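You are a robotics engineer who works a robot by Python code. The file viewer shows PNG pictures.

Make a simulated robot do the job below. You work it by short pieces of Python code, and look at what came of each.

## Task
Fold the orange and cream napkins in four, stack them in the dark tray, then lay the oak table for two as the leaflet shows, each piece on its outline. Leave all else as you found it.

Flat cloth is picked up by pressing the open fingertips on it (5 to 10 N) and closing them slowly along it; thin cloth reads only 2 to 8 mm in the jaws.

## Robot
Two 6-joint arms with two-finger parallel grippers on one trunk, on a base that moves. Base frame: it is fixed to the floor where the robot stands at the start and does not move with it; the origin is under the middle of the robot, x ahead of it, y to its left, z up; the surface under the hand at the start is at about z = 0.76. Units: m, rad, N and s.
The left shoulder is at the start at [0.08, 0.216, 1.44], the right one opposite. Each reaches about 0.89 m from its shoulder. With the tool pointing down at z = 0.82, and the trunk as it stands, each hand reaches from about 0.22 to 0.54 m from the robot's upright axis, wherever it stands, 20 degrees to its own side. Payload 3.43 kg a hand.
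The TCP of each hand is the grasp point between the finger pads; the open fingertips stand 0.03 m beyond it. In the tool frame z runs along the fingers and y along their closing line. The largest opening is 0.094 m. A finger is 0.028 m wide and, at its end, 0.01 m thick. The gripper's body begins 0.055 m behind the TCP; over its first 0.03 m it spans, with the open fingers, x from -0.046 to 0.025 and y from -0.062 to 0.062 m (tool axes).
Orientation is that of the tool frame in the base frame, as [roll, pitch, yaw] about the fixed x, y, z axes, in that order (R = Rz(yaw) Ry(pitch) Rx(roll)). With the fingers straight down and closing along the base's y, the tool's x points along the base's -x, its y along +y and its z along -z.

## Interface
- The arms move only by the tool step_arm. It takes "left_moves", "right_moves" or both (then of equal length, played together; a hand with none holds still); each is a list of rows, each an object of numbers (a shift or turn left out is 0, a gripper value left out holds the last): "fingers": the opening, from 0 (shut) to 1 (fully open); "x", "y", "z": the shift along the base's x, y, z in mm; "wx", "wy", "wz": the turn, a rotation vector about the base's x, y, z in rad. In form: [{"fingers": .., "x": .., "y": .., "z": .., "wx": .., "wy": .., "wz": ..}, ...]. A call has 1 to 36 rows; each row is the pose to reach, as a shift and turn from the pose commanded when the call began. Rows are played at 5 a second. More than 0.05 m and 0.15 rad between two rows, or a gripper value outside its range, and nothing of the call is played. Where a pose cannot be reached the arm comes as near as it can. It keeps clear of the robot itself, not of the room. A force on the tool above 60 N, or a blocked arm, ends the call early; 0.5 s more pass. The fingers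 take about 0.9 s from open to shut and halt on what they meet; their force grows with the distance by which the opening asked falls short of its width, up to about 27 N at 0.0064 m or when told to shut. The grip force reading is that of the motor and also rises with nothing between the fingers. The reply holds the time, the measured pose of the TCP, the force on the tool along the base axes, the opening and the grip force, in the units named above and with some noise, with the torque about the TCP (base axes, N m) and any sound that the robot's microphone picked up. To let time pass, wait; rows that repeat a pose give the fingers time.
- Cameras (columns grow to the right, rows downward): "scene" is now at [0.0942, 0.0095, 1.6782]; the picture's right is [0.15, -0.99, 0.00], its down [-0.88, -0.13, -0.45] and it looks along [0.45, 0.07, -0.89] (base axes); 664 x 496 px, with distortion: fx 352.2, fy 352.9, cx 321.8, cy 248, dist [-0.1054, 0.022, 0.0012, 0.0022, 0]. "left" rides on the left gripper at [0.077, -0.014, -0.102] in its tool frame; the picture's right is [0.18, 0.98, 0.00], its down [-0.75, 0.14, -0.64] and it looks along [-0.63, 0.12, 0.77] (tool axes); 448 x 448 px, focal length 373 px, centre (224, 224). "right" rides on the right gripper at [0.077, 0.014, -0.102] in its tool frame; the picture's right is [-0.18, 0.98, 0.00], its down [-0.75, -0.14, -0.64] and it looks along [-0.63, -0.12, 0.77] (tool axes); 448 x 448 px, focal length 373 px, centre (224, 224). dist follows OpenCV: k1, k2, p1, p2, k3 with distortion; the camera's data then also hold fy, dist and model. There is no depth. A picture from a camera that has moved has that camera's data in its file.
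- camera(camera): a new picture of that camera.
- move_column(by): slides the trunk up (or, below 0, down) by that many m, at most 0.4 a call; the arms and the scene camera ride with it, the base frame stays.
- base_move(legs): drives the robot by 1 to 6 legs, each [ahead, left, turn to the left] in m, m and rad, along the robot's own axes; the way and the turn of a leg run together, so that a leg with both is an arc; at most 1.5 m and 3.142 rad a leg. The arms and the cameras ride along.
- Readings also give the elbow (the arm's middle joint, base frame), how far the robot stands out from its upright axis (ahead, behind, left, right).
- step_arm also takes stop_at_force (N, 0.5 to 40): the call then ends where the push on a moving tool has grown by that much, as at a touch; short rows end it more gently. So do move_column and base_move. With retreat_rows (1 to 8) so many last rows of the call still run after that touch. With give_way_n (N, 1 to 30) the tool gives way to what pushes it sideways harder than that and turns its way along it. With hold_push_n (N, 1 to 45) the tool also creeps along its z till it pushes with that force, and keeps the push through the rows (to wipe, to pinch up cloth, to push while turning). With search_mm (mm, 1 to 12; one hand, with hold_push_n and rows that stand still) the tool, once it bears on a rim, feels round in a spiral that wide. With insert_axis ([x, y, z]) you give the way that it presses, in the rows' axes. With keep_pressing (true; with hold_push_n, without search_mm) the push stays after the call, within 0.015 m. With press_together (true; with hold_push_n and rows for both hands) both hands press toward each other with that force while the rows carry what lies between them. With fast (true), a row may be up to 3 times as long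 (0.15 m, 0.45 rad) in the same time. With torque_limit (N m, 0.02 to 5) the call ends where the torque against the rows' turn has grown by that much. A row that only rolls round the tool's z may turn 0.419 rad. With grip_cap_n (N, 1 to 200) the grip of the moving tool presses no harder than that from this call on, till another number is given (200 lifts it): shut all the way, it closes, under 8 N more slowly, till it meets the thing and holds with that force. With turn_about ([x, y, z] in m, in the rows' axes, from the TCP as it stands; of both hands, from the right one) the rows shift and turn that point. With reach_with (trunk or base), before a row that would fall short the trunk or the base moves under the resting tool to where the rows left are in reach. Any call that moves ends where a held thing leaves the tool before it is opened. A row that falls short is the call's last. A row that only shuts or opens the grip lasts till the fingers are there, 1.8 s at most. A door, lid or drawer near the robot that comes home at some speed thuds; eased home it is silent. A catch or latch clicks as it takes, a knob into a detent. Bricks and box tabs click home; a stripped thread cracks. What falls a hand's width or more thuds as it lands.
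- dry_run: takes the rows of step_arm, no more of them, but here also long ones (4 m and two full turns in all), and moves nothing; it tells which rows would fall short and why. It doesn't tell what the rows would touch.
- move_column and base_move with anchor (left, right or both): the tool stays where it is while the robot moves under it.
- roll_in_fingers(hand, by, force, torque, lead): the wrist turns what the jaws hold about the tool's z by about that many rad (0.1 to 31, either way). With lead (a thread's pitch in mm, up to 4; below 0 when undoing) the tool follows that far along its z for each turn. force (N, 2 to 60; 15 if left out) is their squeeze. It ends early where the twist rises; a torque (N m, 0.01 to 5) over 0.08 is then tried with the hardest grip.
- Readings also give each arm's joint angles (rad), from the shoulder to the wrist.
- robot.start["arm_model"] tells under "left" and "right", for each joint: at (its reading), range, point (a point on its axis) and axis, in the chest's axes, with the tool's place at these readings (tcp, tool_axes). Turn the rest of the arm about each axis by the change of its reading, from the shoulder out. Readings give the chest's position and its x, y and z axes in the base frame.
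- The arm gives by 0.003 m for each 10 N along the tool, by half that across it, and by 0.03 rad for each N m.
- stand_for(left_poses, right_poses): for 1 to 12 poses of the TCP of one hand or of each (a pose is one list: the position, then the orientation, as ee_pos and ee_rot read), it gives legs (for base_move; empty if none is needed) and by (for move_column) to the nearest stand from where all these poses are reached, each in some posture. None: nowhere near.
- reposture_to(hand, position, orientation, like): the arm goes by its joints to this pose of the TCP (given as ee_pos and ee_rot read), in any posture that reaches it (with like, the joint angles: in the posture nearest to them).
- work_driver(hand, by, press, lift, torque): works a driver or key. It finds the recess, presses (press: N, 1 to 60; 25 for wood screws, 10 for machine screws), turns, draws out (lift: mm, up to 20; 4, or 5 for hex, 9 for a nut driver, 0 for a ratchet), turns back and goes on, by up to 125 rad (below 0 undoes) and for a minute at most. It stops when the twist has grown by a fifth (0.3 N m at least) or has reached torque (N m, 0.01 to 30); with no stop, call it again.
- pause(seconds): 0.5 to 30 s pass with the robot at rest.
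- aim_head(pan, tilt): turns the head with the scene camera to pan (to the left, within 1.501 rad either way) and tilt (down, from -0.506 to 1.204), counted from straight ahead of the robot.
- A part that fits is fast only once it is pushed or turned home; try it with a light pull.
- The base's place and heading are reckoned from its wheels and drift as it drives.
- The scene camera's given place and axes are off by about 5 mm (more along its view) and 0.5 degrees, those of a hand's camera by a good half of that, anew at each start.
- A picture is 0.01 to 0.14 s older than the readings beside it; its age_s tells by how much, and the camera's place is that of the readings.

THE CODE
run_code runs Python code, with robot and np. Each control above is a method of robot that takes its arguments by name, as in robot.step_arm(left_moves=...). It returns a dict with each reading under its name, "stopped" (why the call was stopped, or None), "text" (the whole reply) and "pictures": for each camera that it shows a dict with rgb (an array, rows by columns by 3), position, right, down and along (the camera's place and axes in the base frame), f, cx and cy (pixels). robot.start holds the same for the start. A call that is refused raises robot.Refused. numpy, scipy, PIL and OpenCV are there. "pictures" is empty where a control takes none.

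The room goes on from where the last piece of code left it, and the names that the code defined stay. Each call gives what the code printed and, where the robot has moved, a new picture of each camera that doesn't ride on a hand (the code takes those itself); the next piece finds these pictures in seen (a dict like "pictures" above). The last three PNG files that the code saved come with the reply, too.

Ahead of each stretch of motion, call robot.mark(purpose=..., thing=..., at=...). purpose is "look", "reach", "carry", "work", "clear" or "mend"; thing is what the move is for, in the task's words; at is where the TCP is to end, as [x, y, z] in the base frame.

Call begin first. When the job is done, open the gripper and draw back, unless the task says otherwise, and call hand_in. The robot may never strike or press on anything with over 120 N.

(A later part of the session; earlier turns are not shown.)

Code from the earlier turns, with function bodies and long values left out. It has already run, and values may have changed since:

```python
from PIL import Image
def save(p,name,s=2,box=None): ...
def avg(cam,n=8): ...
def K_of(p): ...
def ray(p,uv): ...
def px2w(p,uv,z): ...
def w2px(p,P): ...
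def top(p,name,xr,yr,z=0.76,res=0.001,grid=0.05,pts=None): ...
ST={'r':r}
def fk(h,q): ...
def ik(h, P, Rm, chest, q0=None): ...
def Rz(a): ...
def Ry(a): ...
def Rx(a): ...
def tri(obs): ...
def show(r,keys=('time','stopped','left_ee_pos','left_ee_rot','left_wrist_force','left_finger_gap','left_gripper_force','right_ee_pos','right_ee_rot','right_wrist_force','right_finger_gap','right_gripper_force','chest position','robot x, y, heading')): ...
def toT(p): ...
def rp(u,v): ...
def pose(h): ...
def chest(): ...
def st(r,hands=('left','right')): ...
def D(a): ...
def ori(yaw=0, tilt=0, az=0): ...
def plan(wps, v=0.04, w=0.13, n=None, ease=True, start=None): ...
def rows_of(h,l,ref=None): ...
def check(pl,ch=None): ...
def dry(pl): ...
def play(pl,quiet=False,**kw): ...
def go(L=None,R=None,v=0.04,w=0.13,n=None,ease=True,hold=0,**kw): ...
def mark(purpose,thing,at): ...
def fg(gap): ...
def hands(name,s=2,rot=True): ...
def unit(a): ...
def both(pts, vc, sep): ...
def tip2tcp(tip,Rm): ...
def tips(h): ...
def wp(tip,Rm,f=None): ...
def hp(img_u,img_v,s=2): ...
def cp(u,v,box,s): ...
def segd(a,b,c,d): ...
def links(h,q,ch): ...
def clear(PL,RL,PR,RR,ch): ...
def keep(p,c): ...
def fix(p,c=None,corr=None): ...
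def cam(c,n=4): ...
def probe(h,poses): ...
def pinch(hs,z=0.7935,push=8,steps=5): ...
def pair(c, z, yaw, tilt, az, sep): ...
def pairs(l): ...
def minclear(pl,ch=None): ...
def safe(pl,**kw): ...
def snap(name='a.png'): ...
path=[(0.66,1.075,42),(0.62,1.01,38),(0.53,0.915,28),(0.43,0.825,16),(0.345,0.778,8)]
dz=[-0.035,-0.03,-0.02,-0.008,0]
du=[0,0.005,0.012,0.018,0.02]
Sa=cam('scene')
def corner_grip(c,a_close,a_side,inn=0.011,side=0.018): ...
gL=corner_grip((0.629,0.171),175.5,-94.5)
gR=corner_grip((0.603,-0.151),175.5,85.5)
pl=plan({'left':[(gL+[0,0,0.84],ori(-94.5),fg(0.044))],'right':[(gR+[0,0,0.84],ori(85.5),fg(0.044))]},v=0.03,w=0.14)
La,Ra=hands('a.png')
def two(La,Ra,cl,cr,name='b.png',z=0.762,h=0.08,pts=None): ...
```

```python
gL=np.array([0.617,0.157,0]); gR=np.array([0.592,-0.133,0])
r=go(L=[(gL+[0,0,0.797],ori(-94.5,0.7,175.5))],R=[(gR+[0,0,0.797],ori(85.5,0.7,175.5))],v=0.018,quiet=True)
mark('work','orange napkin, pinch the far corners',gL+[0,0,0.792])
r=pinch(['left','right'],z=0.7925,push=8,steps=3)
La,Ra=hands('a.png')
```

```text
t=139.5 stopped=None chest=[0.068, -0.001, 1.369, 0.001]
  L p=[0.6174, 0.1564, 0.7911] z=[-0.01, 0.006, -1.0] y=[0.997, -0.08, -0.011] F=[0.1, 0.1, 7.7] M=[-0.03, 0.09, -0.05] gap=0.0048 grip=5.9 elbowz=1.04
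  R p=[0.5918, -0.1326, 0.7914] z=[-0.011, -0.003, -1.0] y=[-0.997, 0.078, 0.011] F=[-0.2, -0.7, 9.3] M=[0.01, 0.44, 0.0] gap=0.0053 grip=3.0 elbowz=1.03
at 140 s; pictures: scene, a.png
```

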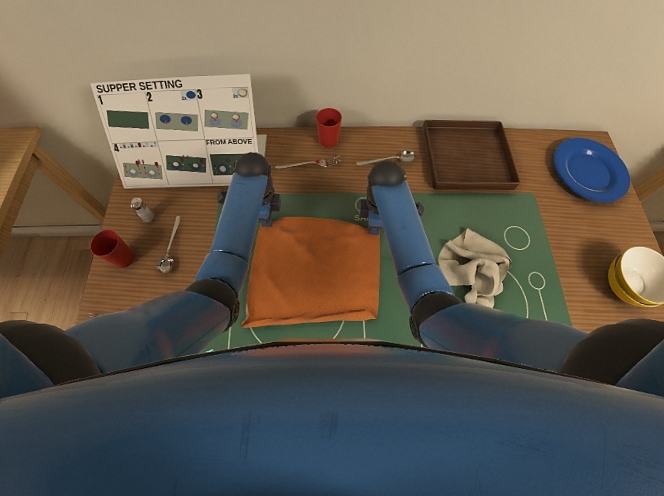

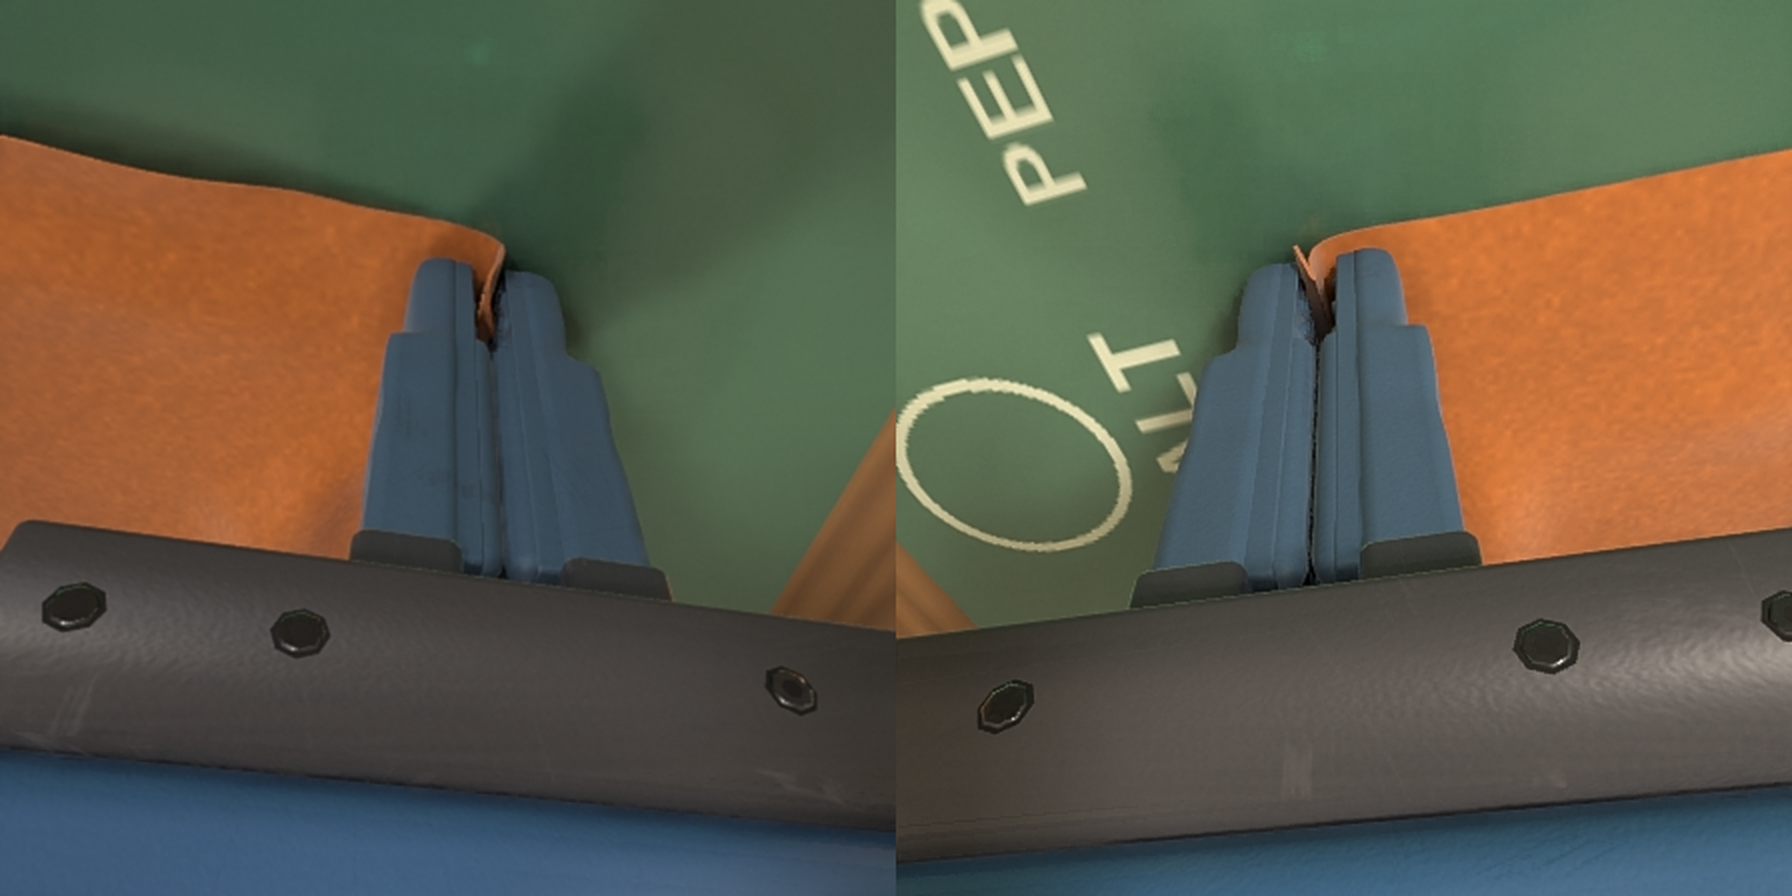

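```python
PHI=-33; dvec=unit(PHI)[:2]
def feas(l,ch):
    for a in l:
        L_,R_=pair(*a); o=[]
        for h,w in (('left',L_),('right',R_)):
            q,e,el=ik(h,w[0],w[1],ch,ST['r'][h+'_joint angles']); o.append((round(e,4),np.round(q[[3,5]],2).tolist()))
        print(np.round(a[0],3),a[1:5],o)
E=np.array([0.595,0.0])
for cz in (1.369,1.42):
    ch=(0.07,0,cz,0); print(cz)
    feas([(E+0.05*dvec,1.09,PHI,40,-10,0.29),(E+0.05*dvec,1.09,PHI,35,-10,0.29),(E-0.08*dvec,0.93,PHI,22,-15,0.29),(E-0.21*dvec,0.85,PHI,8,-20,0.29),(E-0.12*dvec,0.86,PHI,0,-20,0.29),(E-0.035*dvec,0.772,PHI,-8,PHI,0.29)],ch)
```

```text
1.369
[ 0.637 -0.027] (1.09, -33, 40, -10) [(np.float64(0.0), [1.97, -1.72]), (np.float64(0.0), [2.48, -1.96])]
[ 0.637 -0.027] (1.09, -33, 35, -10) [(np.float64(0.0), [1.92, -1.81]), (np.float64(0.0089), [2.46, -2.01])]
[0.528 0.044] (0.93, -33, 22, -15) [(np.float64(0.0), [1.99, -1.74]), (np.float64(0.0), [2.3, -1.89])]
[0.419 0.114] (0.85, -33, 8, -20) [(np.float64(0.0), [2.01, -1.81]), (np.float64(0.0), [2.14, -1.88])]
[0.494 0.065] (0.86, -33, 0, -20) [(np.float64(0.0), [1.7, -1.91]), (np.float64(0.0), [2.07, -1.97])]
[0.566 0.019] (0.772, -33, -8, -33) [(np.float64(0.0), [0.91, -1.58]), (np.float64(0.0), [1.62, -1.77])]
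1.42
[ 0.637 -0.027] (1.09, -33, 40, -10) [(np.float64(0.0), [1.91, -1.57]), (np.float64(0.0), [2.41, -1.77])]
[ 0.637 -0.027] (1.09, -33, 35, -10) [(np.float64(0.0), [1.87, -1.67]), (np.float64(0.0), [2.39, -1.89])]
[0.528 0.044] (0.93, -33, 22, -15) [(np.float64(0.0), [1.88, -1.58]), (np.float64(0.0), [2.18, -1.72])]
[0.419 0.114] (0.85, -33, 8, -20) [(np.float64(0.0), [1.87, -1.64]), (np.float64(0.0), [1.99, -1.72])]
[0.494 0.065] (0.86, -33, 0, -20) [(np.float64(0.0), [1.57, -1.76]), (np.float64(0.0), [1.93, -1.81])]
[0.566 0.019] (0.772, -33, -8, -33) [(np.float64(0.0), [0.56, -1.34]), (np.float64(0.0), [1.44, -1.6])]
at 140 s; pictures: none, as the robot has not moved
```

```python
W=pairs([((0.598,0.01),0.84,-6,5,-5,0.289),((0.61,-0.005),0.97,-18,24,-8,0.289),(E+0.065*dvec,1.095,PHI,42,-10,0.289)])
pl=plan(W,v=0.028,w=0.12)
mark('work','orange napkin, lift to hang open',pl['left'][-1][0])
r=safe(pl)
La,Ra=snap()
Sa=cam('scene',1); save(Sa,'b.png',6,(210,80,450,280))
```

```text
t=142.8 stopped=None chest=[0.071, -0.001, 1.369, 0.001]
  L p=[0.7079, 0.0889, 1.1136] z=[0.655, -0.113, -0.747] y=[0.61, -0.505, 0.611] F=[-1.3, 0.3, -0.4] M=[-0.06, -0.24, 0.11] gap=0.0020 grip=26.7 elbowz=1.06
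  R p=[0.5509, -0.1529, 1.1127] z=[0.661, -0.117, -0.741] y=[-0.604, 0.503, -0.618] F=[1.7, 1.4, -1.9] M=[-0.03, 0.01, 0.01] gap=0.0021 grip=27.6 elbowz=1.01
at 144 s; pictures: scene, a.png, b.png
```

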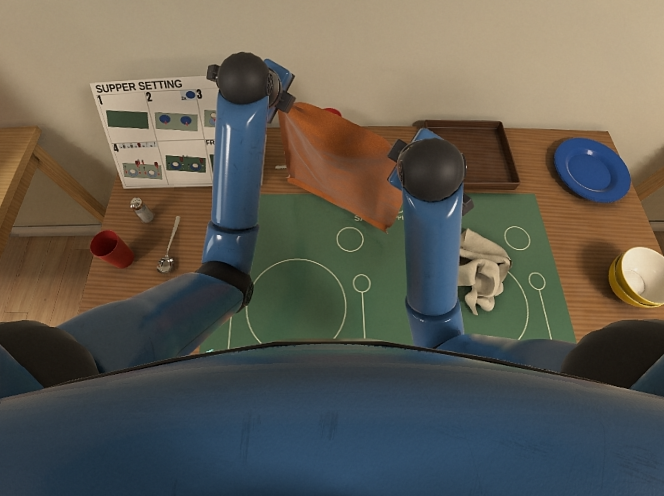

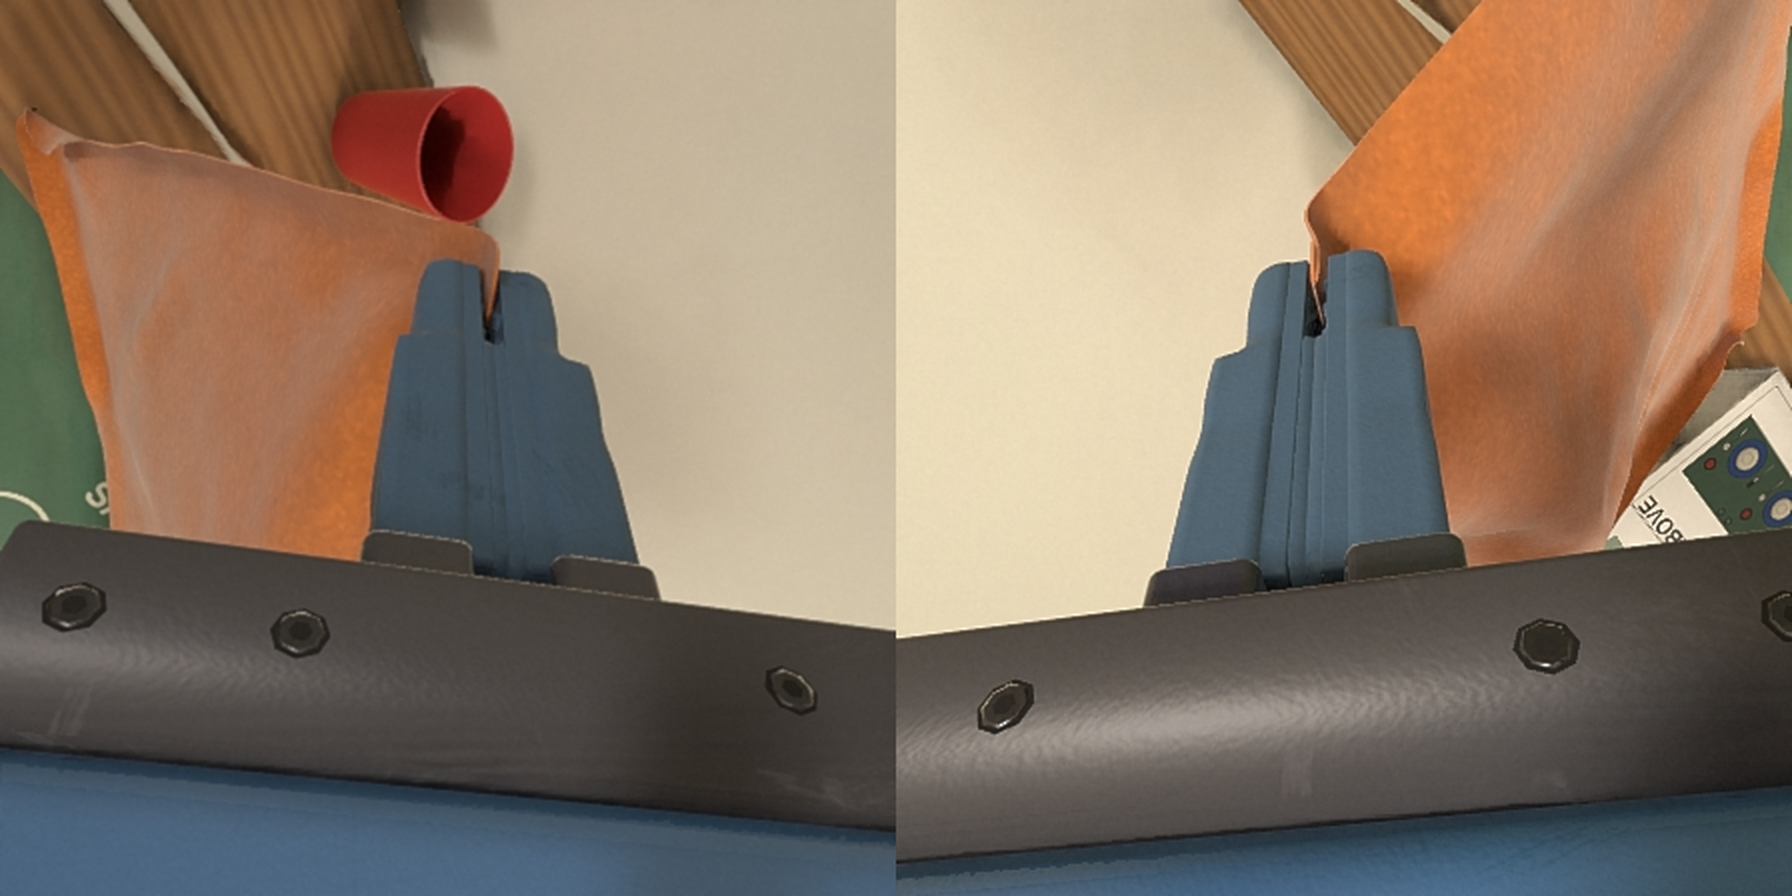

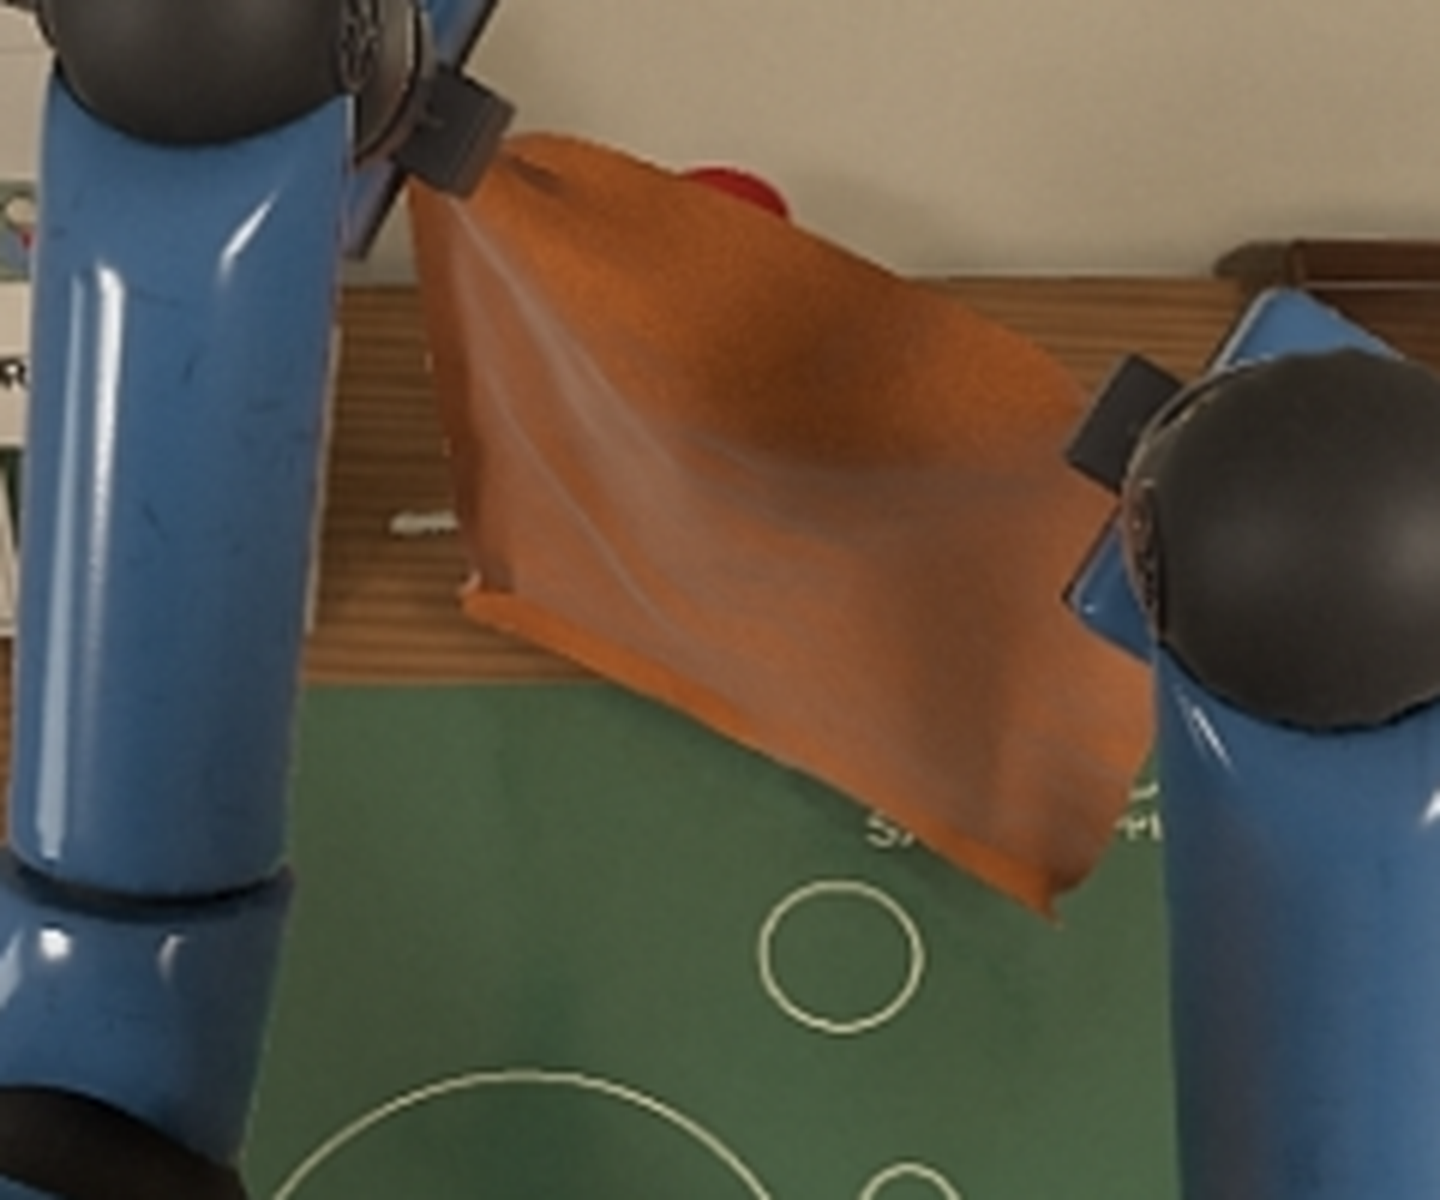

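```python
path=[(0.058,1.035,38,-10),(0.0,1.012,34,-12),(-0.07,0.962,28,-15),(-0.15,0.90,18,-18),(-0.215,0.858,10,-20)]
pl=plan(pairs([(E+s*dvec,z,PHI,t,az,0.29) for s,z,t,az in path]),v=0.018)
mark('work','orange napkin, lay the lower half flat',pl['left'][-1][0])
r=safe(pl)
La,Ra=hands('a.png'); Sa=cam('scene'); top(Sa,'b.png',(0.28,0.78),(-0.2,0.35),z=0.762,res=0.0005)
```

```text
t=148.8 stopped=None chest=[0.07, -0.0, 1.369, 0.001]
  L p=[0.4886, 0.2411, 0.8872] z=[0.165, -0.061, -0.984] y=[0.825, -0.539, 0.172] F=[0.2, -0.4, 1.9] M=[-0.2, 0.05, 0.01] gap=0.0020 grip=26.9 elbowz=1.00
  R p=[0.3306, -0.0029, 0.8872] z=[0.166, -0.06, -0.984] y=[-0.823, 0.542, -0.172] F=[1.9, 0.3, -0.3] M=[0.06, 0.39, 0.05] gap=0.0021 grip=27.1 elbowz=1.01
at 149 s; pictures: scene, a.png, b.png
```

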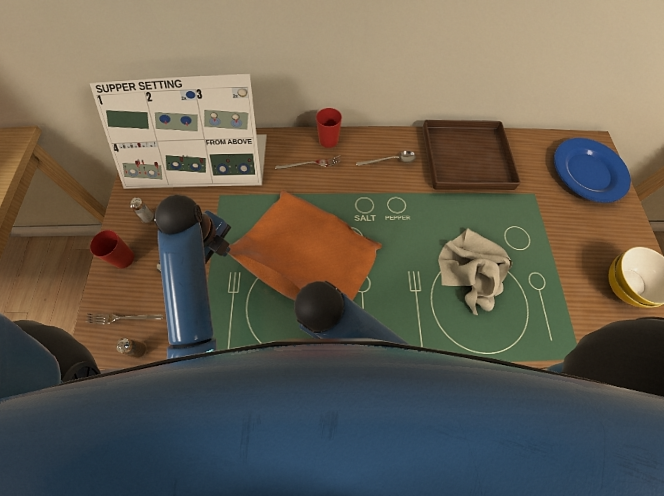

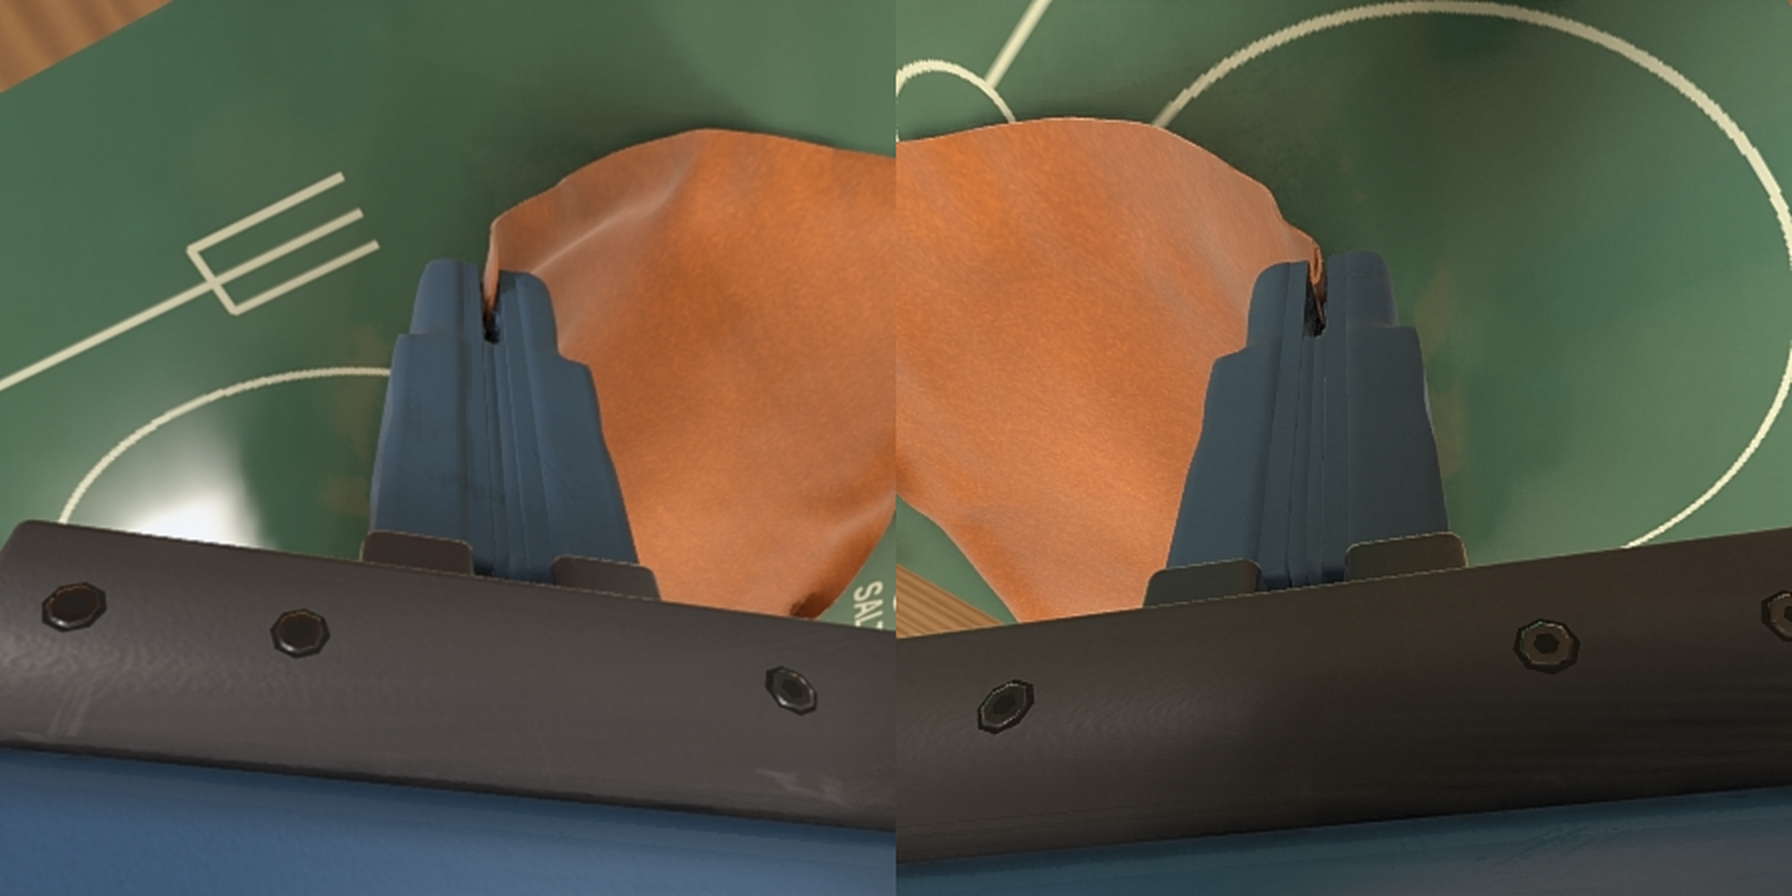

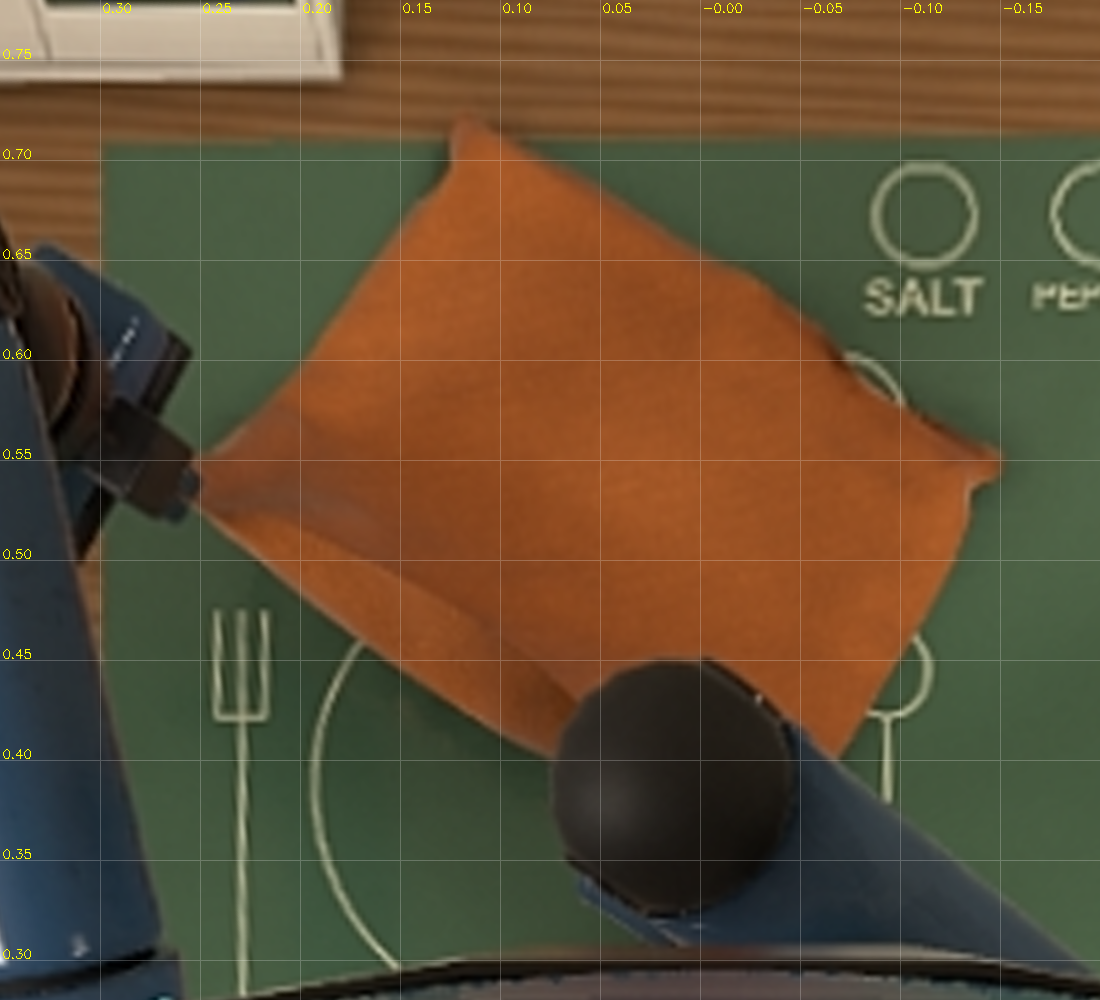

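```python
lat=unit(PHI+90)[:2]
path=[(-0.16,0.875,0.002,8,-20),(-0.10,0.865,0.004,3,-20),(-0.045,0.83,0.006,-3,PHI),(-0.015,0.797,0.006,-6,PHI)]
pl=plan(pairs([(E+s*dvec+l*lat,z,PHI,t,az,0.29) for s,z,l,t,az in path]),v=0.018)
mark('work','orange napkin, first fold',pl['left'][-1][0])
r=safe(pl)
La,Ra=hands('a.png'); Sa=cam('scene'); two(La,Ra,tips('left'),tips('right'),h=0.11)
top(Sa,'c.png',(0.36,0.78),(-0.2,0.3),z=0.762,res=0.0005)
```

```text
t=152.4 stopped=None chest=[0.07, -0.0, 1.369, 0.001]
  L p=[0.6676, 0.1333, 0.8273] z=[-0.083, 0.054, -0.995] y=[0.835, -0.541, -0.099] F=[-1.0, 0.4, 2.5] M=[-0.11, -0.13, -0.14] gap=0.0020 grip=27.9 elbowz=1.08
  R p=[0.5096, -0.1102, 0.8271] z=[-0.086, 0.059, -0.995] y=[-0.837, 0.537, 0.104] F=[0.8, -0.4, -0.4] M=[0.18, 0.31, 0.11] gap=0.0021 grip=27.0 elbowz=1.01
at 152 s; pictures: scene, a.png, b.png, c.png
```

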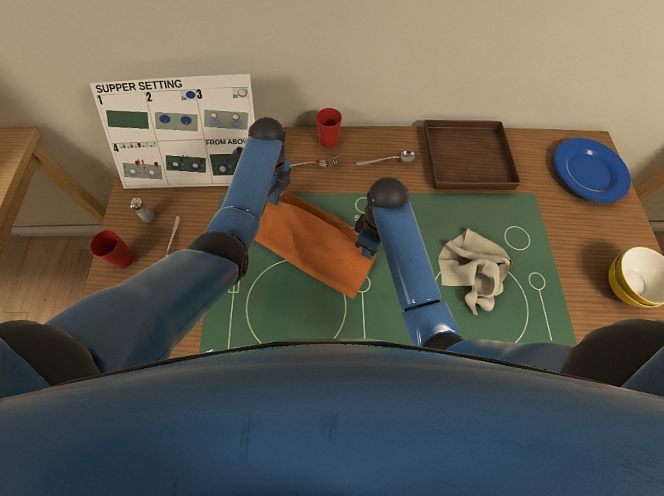

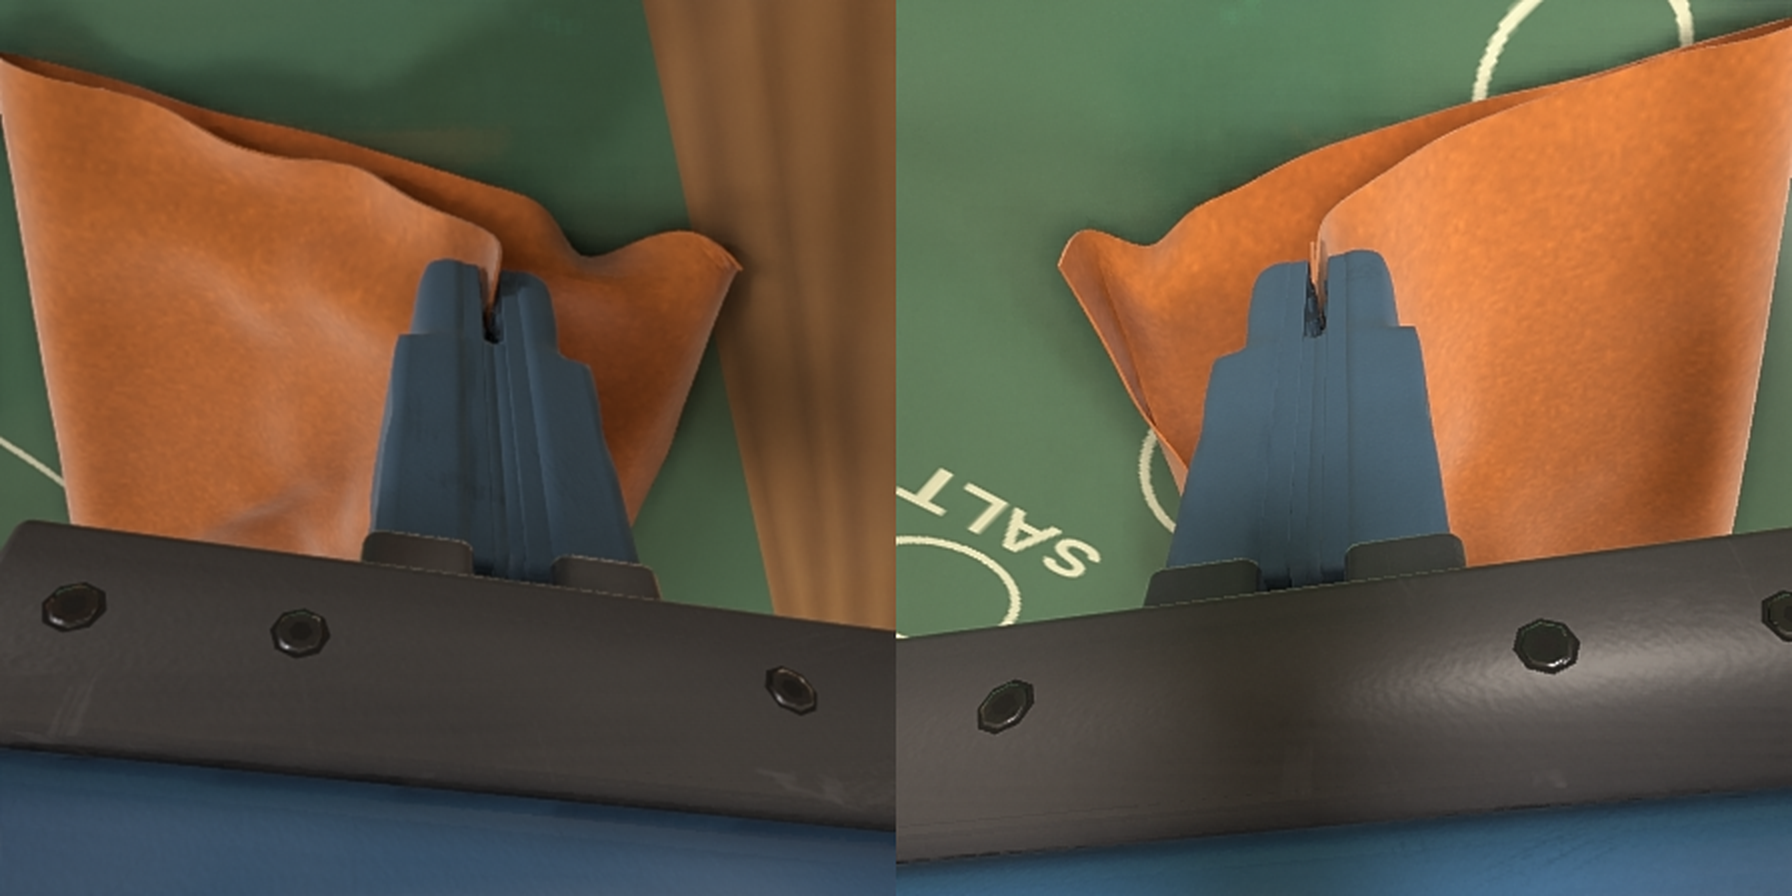

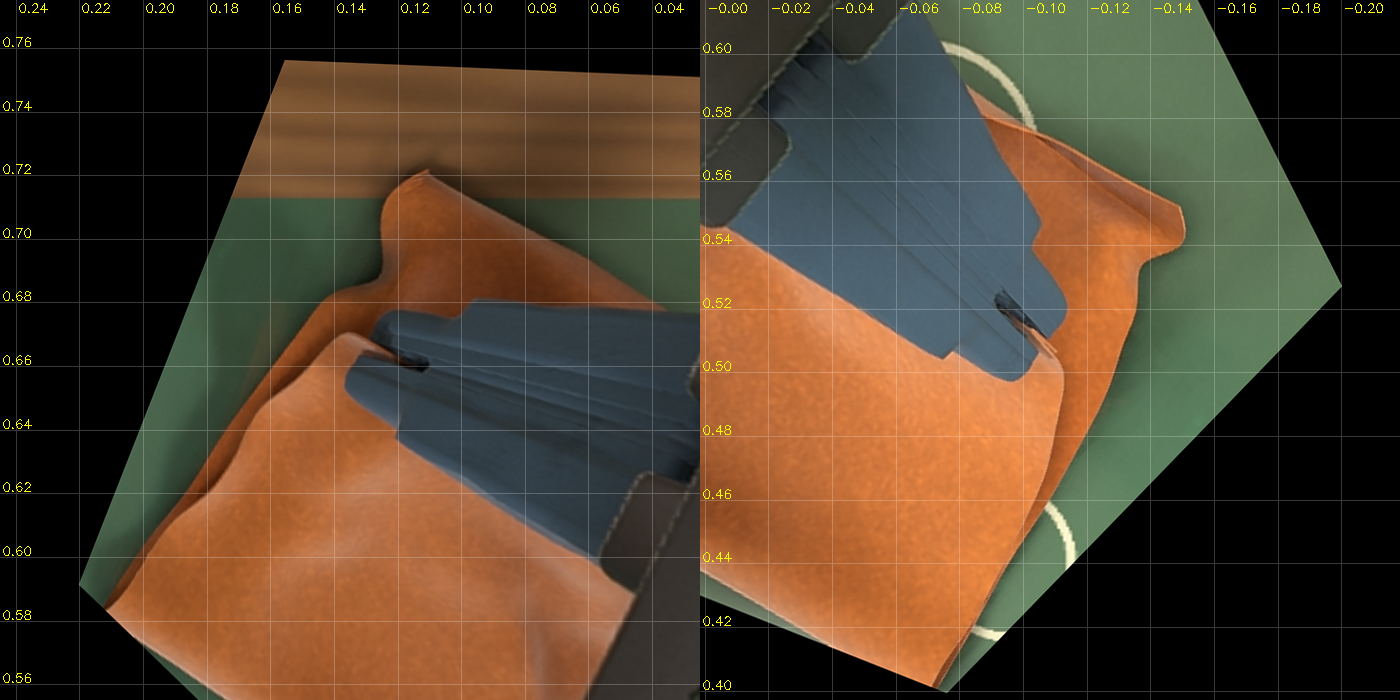

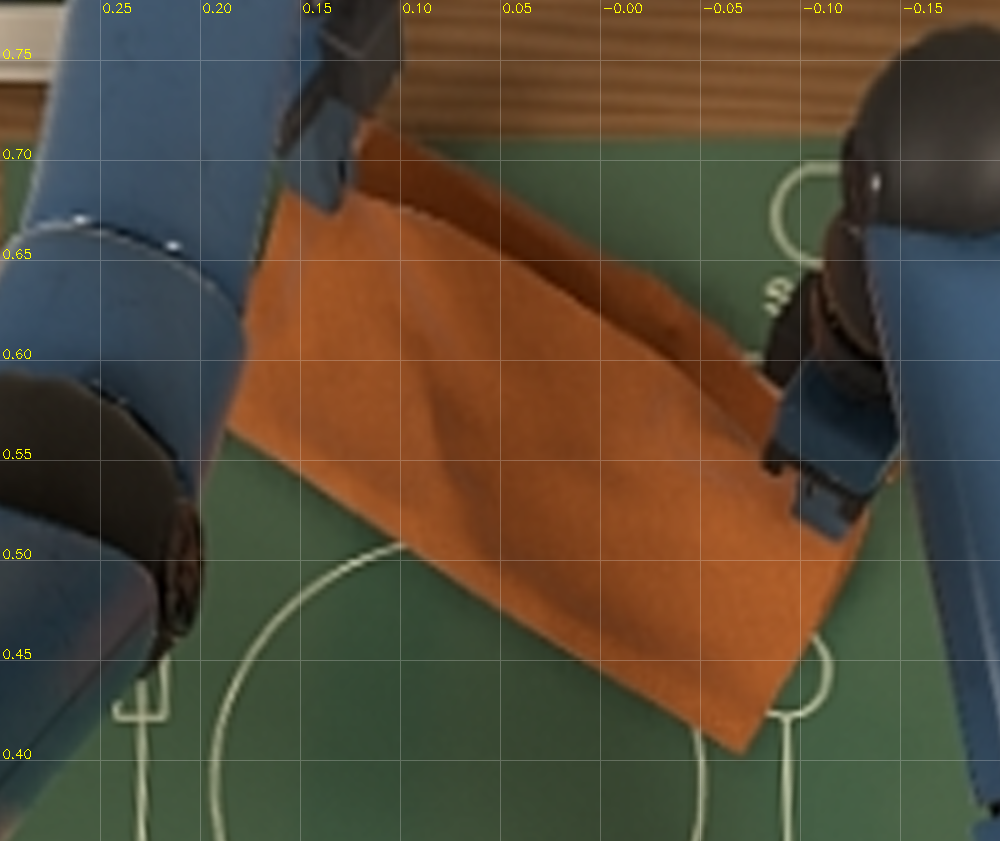

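```python
pl=plan(pairs([(E+0.004*dvec+0.006*lat,0.773,PHI,-8,PHI,0.29)]),v=0.012); r=safe(pl,quiet=True)
def opened(W,fs): return {h:[(a[0],a[1],f) for a,f in zip(l,fs)] for h,l in W.items()}
W=opened(pairs([(E+0.008*dvec+0.006*lat,0.776,PHI,-8,PHI,0.29),(E+0.013*dvec+0.006*lat,0.786,PHI,-8,PHI,0.29),(E+0.01*dvec+0.006*lat,0.82,PHI,-4,PHI,0.29)]),[fg(0.03),fg(0.045),fg(0.05)])
mark('clear','orange napkin',W['left'][-1][0])
r=safe(plan(W,v=0.008),quiet=True)
mL=np.array([0.5055,0.061,0]); mR=np.array([0.6317,-0.018,0])
pl=plan({'left':[([0.58,0.12,0.86],ori(-80),fg(0.05)),(mL+[0,0,0.845],ori(PHI),fg(0.05))],'right':[([0.58,-0.10,0.86],ori(100),fg(0.05)),(mR+[0,0,0.845],ori(180+PHI),fg(0.05))]},v=0.03)
minclear(pl)
mark('reach','orange napkin, middle line',mL+[0,0,0.793])
r=safe(pl)
La,Ra=hands('a.png'); Sa=cam('scene'); two(La,Ra,tips('left'),tips('right'),h=0.09,pts=[mL,mR])
top(Sa,'c.png',(0.36,0.78),(-0.2,0.3),z=0.762,res=0.0005)
```

```text
clear [0.267, 0.261, 0.253, 0.244, 0.234, 0.225, 0.218, 0.209, 0.197, 0.183, 0.166, 0.146, 0.128, 0.121]
t=158.8 stopped=None chest=[0.071, -0.001, 1.369, 0.001]
  L p=[0.5053, 0.0602, 0.8451] z=[-0.0, 0.007, -1.0] y=[0.549, 0.836, 0.006] F=[0.9, 1.7, 1.2] M=[-0.36, 0.15, -0.02] gap=0.0494 grip=0.1 elbowz=1.01
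  R p=[0.6317, -0.0179, 0.845] z=[0.003, 0.0, -1.0] y=[-0.542, -0.84, -0.002] F=[0.4, 0.3, -0.4] M=[0.12, 0.05, 0.11] gap=0.0487 grip=0.1 elbowz=1.07
at 159 s; pictures: scene, a.png, b.png, c.png
```

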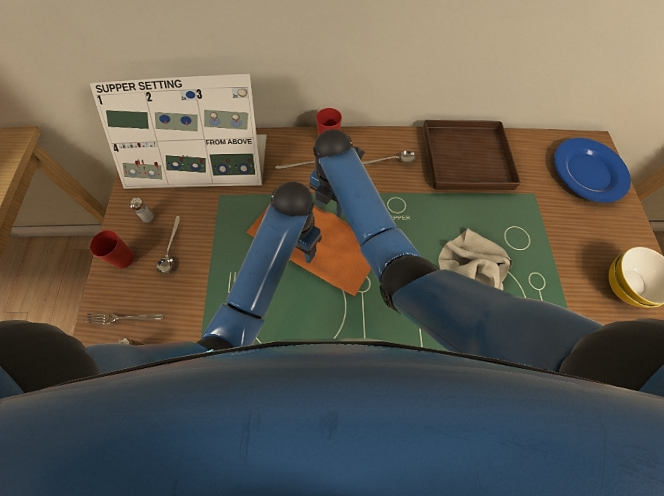

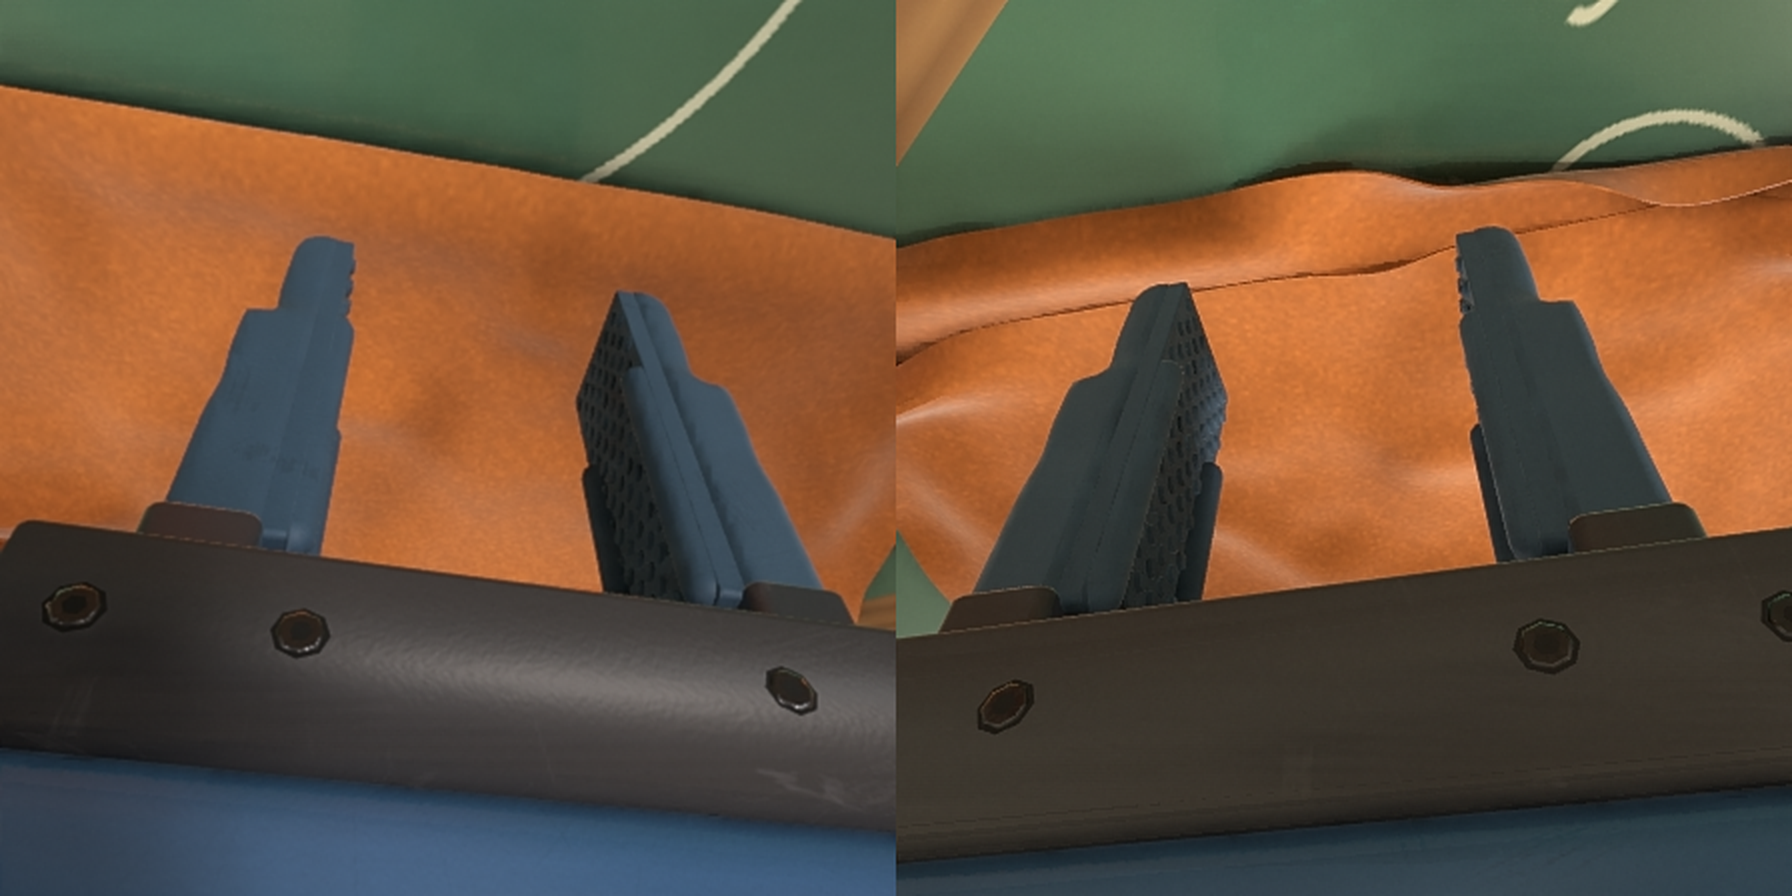

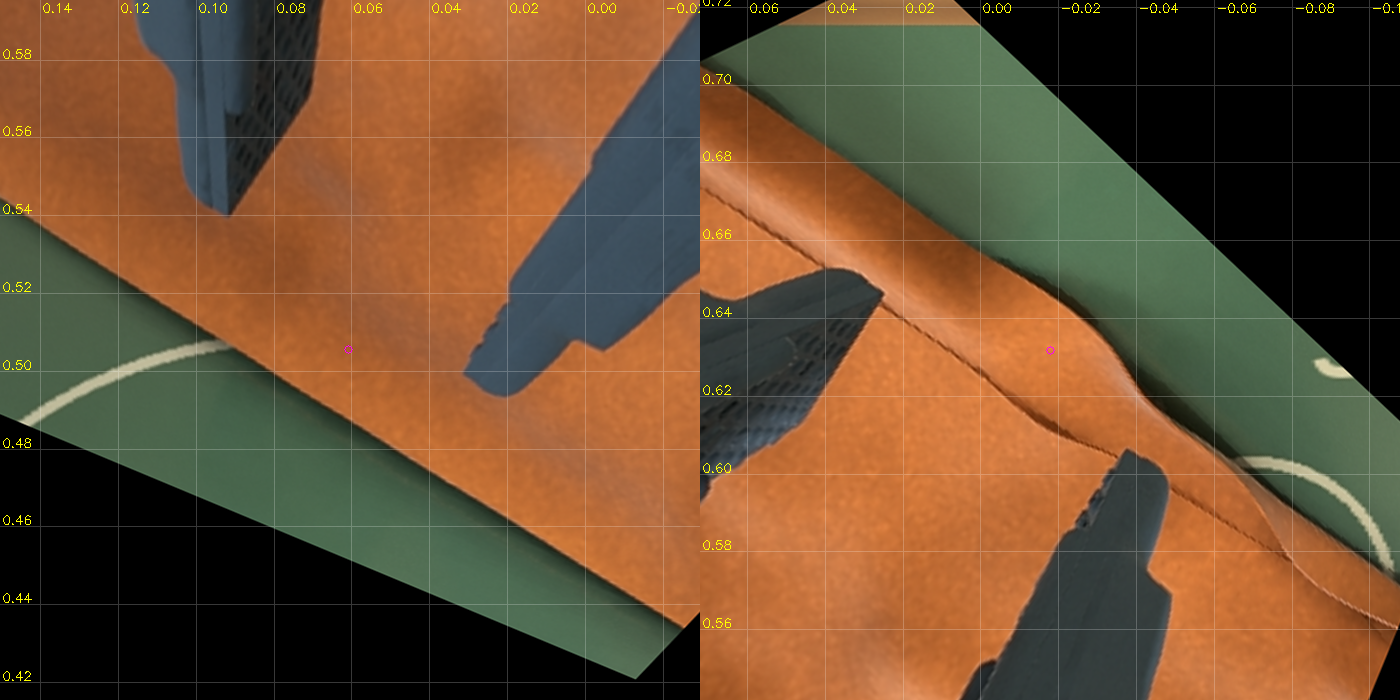

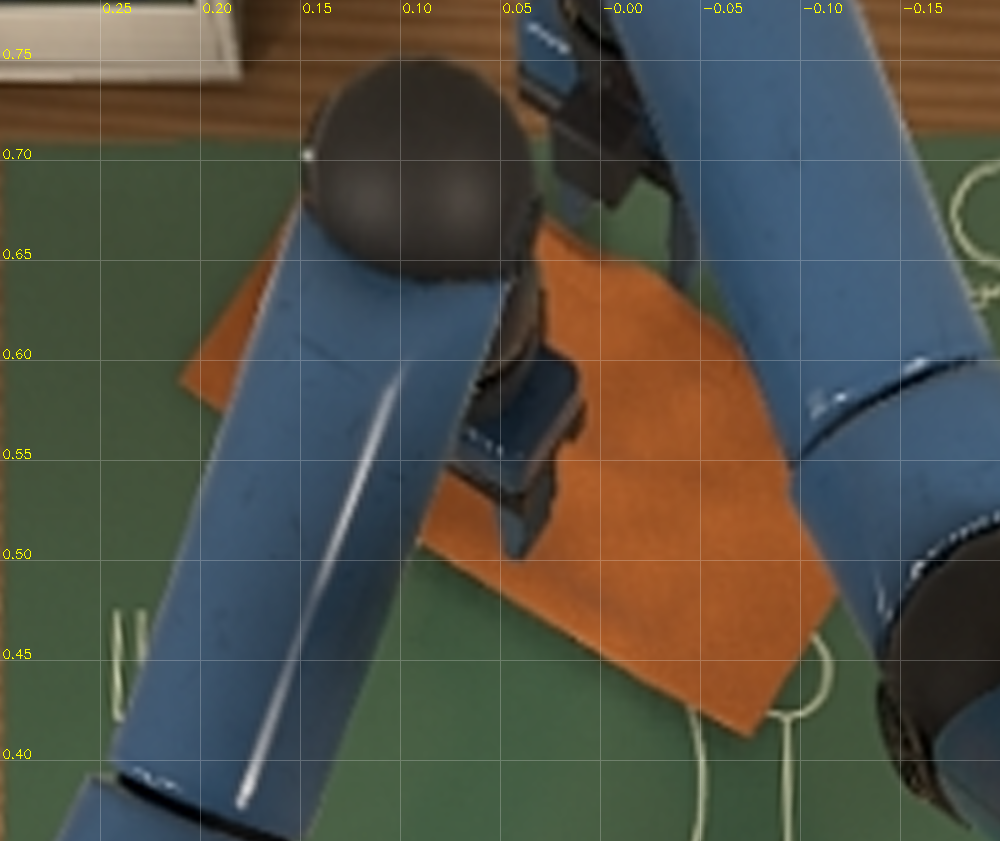

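```python
def sl(s,l=0.005): return np.r_[E+s*dvec+l*lat,0]
mL=sl(-0.102); mR=sl(0.038)
r=go(L=[(mL+[0,0,0.798],ori(PHI),fg(0.046))],R=[(mR+[0,0,0.798],ori(180+PHI),fg(0.046))],v=0.018)
mark('work','orange napkin, pinch the middle line',mL+[0,0,0.792])
r=pinch(['left','right'],z=0.7925,push=10,steps=3)
La,Ra=hands('a.png')
```

```text
t=160.4 stopped=None chest=[0.071, -0.0, 1.369, 0.001]
  L p=[0.512, 0.0605, 0.7972] z=[0.001, -0.001, -1.0] y=[0.543, 0.84, -0.0] F=[-0.7, 0.6, 2.3] M=[0.02, -0.07, 0.02] gap=0.0464 grip=0.0 elbowz=1.01
  R p=[0.6295, -0.0167, 0.7983] z=[-0.006, -0.0, -1.0] y=[-0.544, -0.839, 0.004] F=[2.5, 1.5, 0.0] M=[-0.07, 0.45, 0.25] gap=0.0457 grip=0.0 elbowz=1.07
t=169.2 stopped=None chest=[0.068, -0.0, 1.369, 0.001]
  L p=[0.512, 0.0601, 0.7915] z=[0.009, -0.006, -1.0] y=[0.543, 0.84, 0.0] F=[0.0, 2.2, 11.4] M=[-0.2, -0.21, -0.04] gap=0.0049 grip=3.7 elbowz=1.01
  R p=[0.6296, -0.0156, 0.7919] z=[0.003, 0.008, -1.0] y=[-0.55, -0.835, -0.009] F=[2.5, 2.2, 9.6] M=[0.17, 0.5, 0.22] gap=0.0046 grip=3.4 elbowz=1.07
at 169 s; pictures: scene, a.png
```

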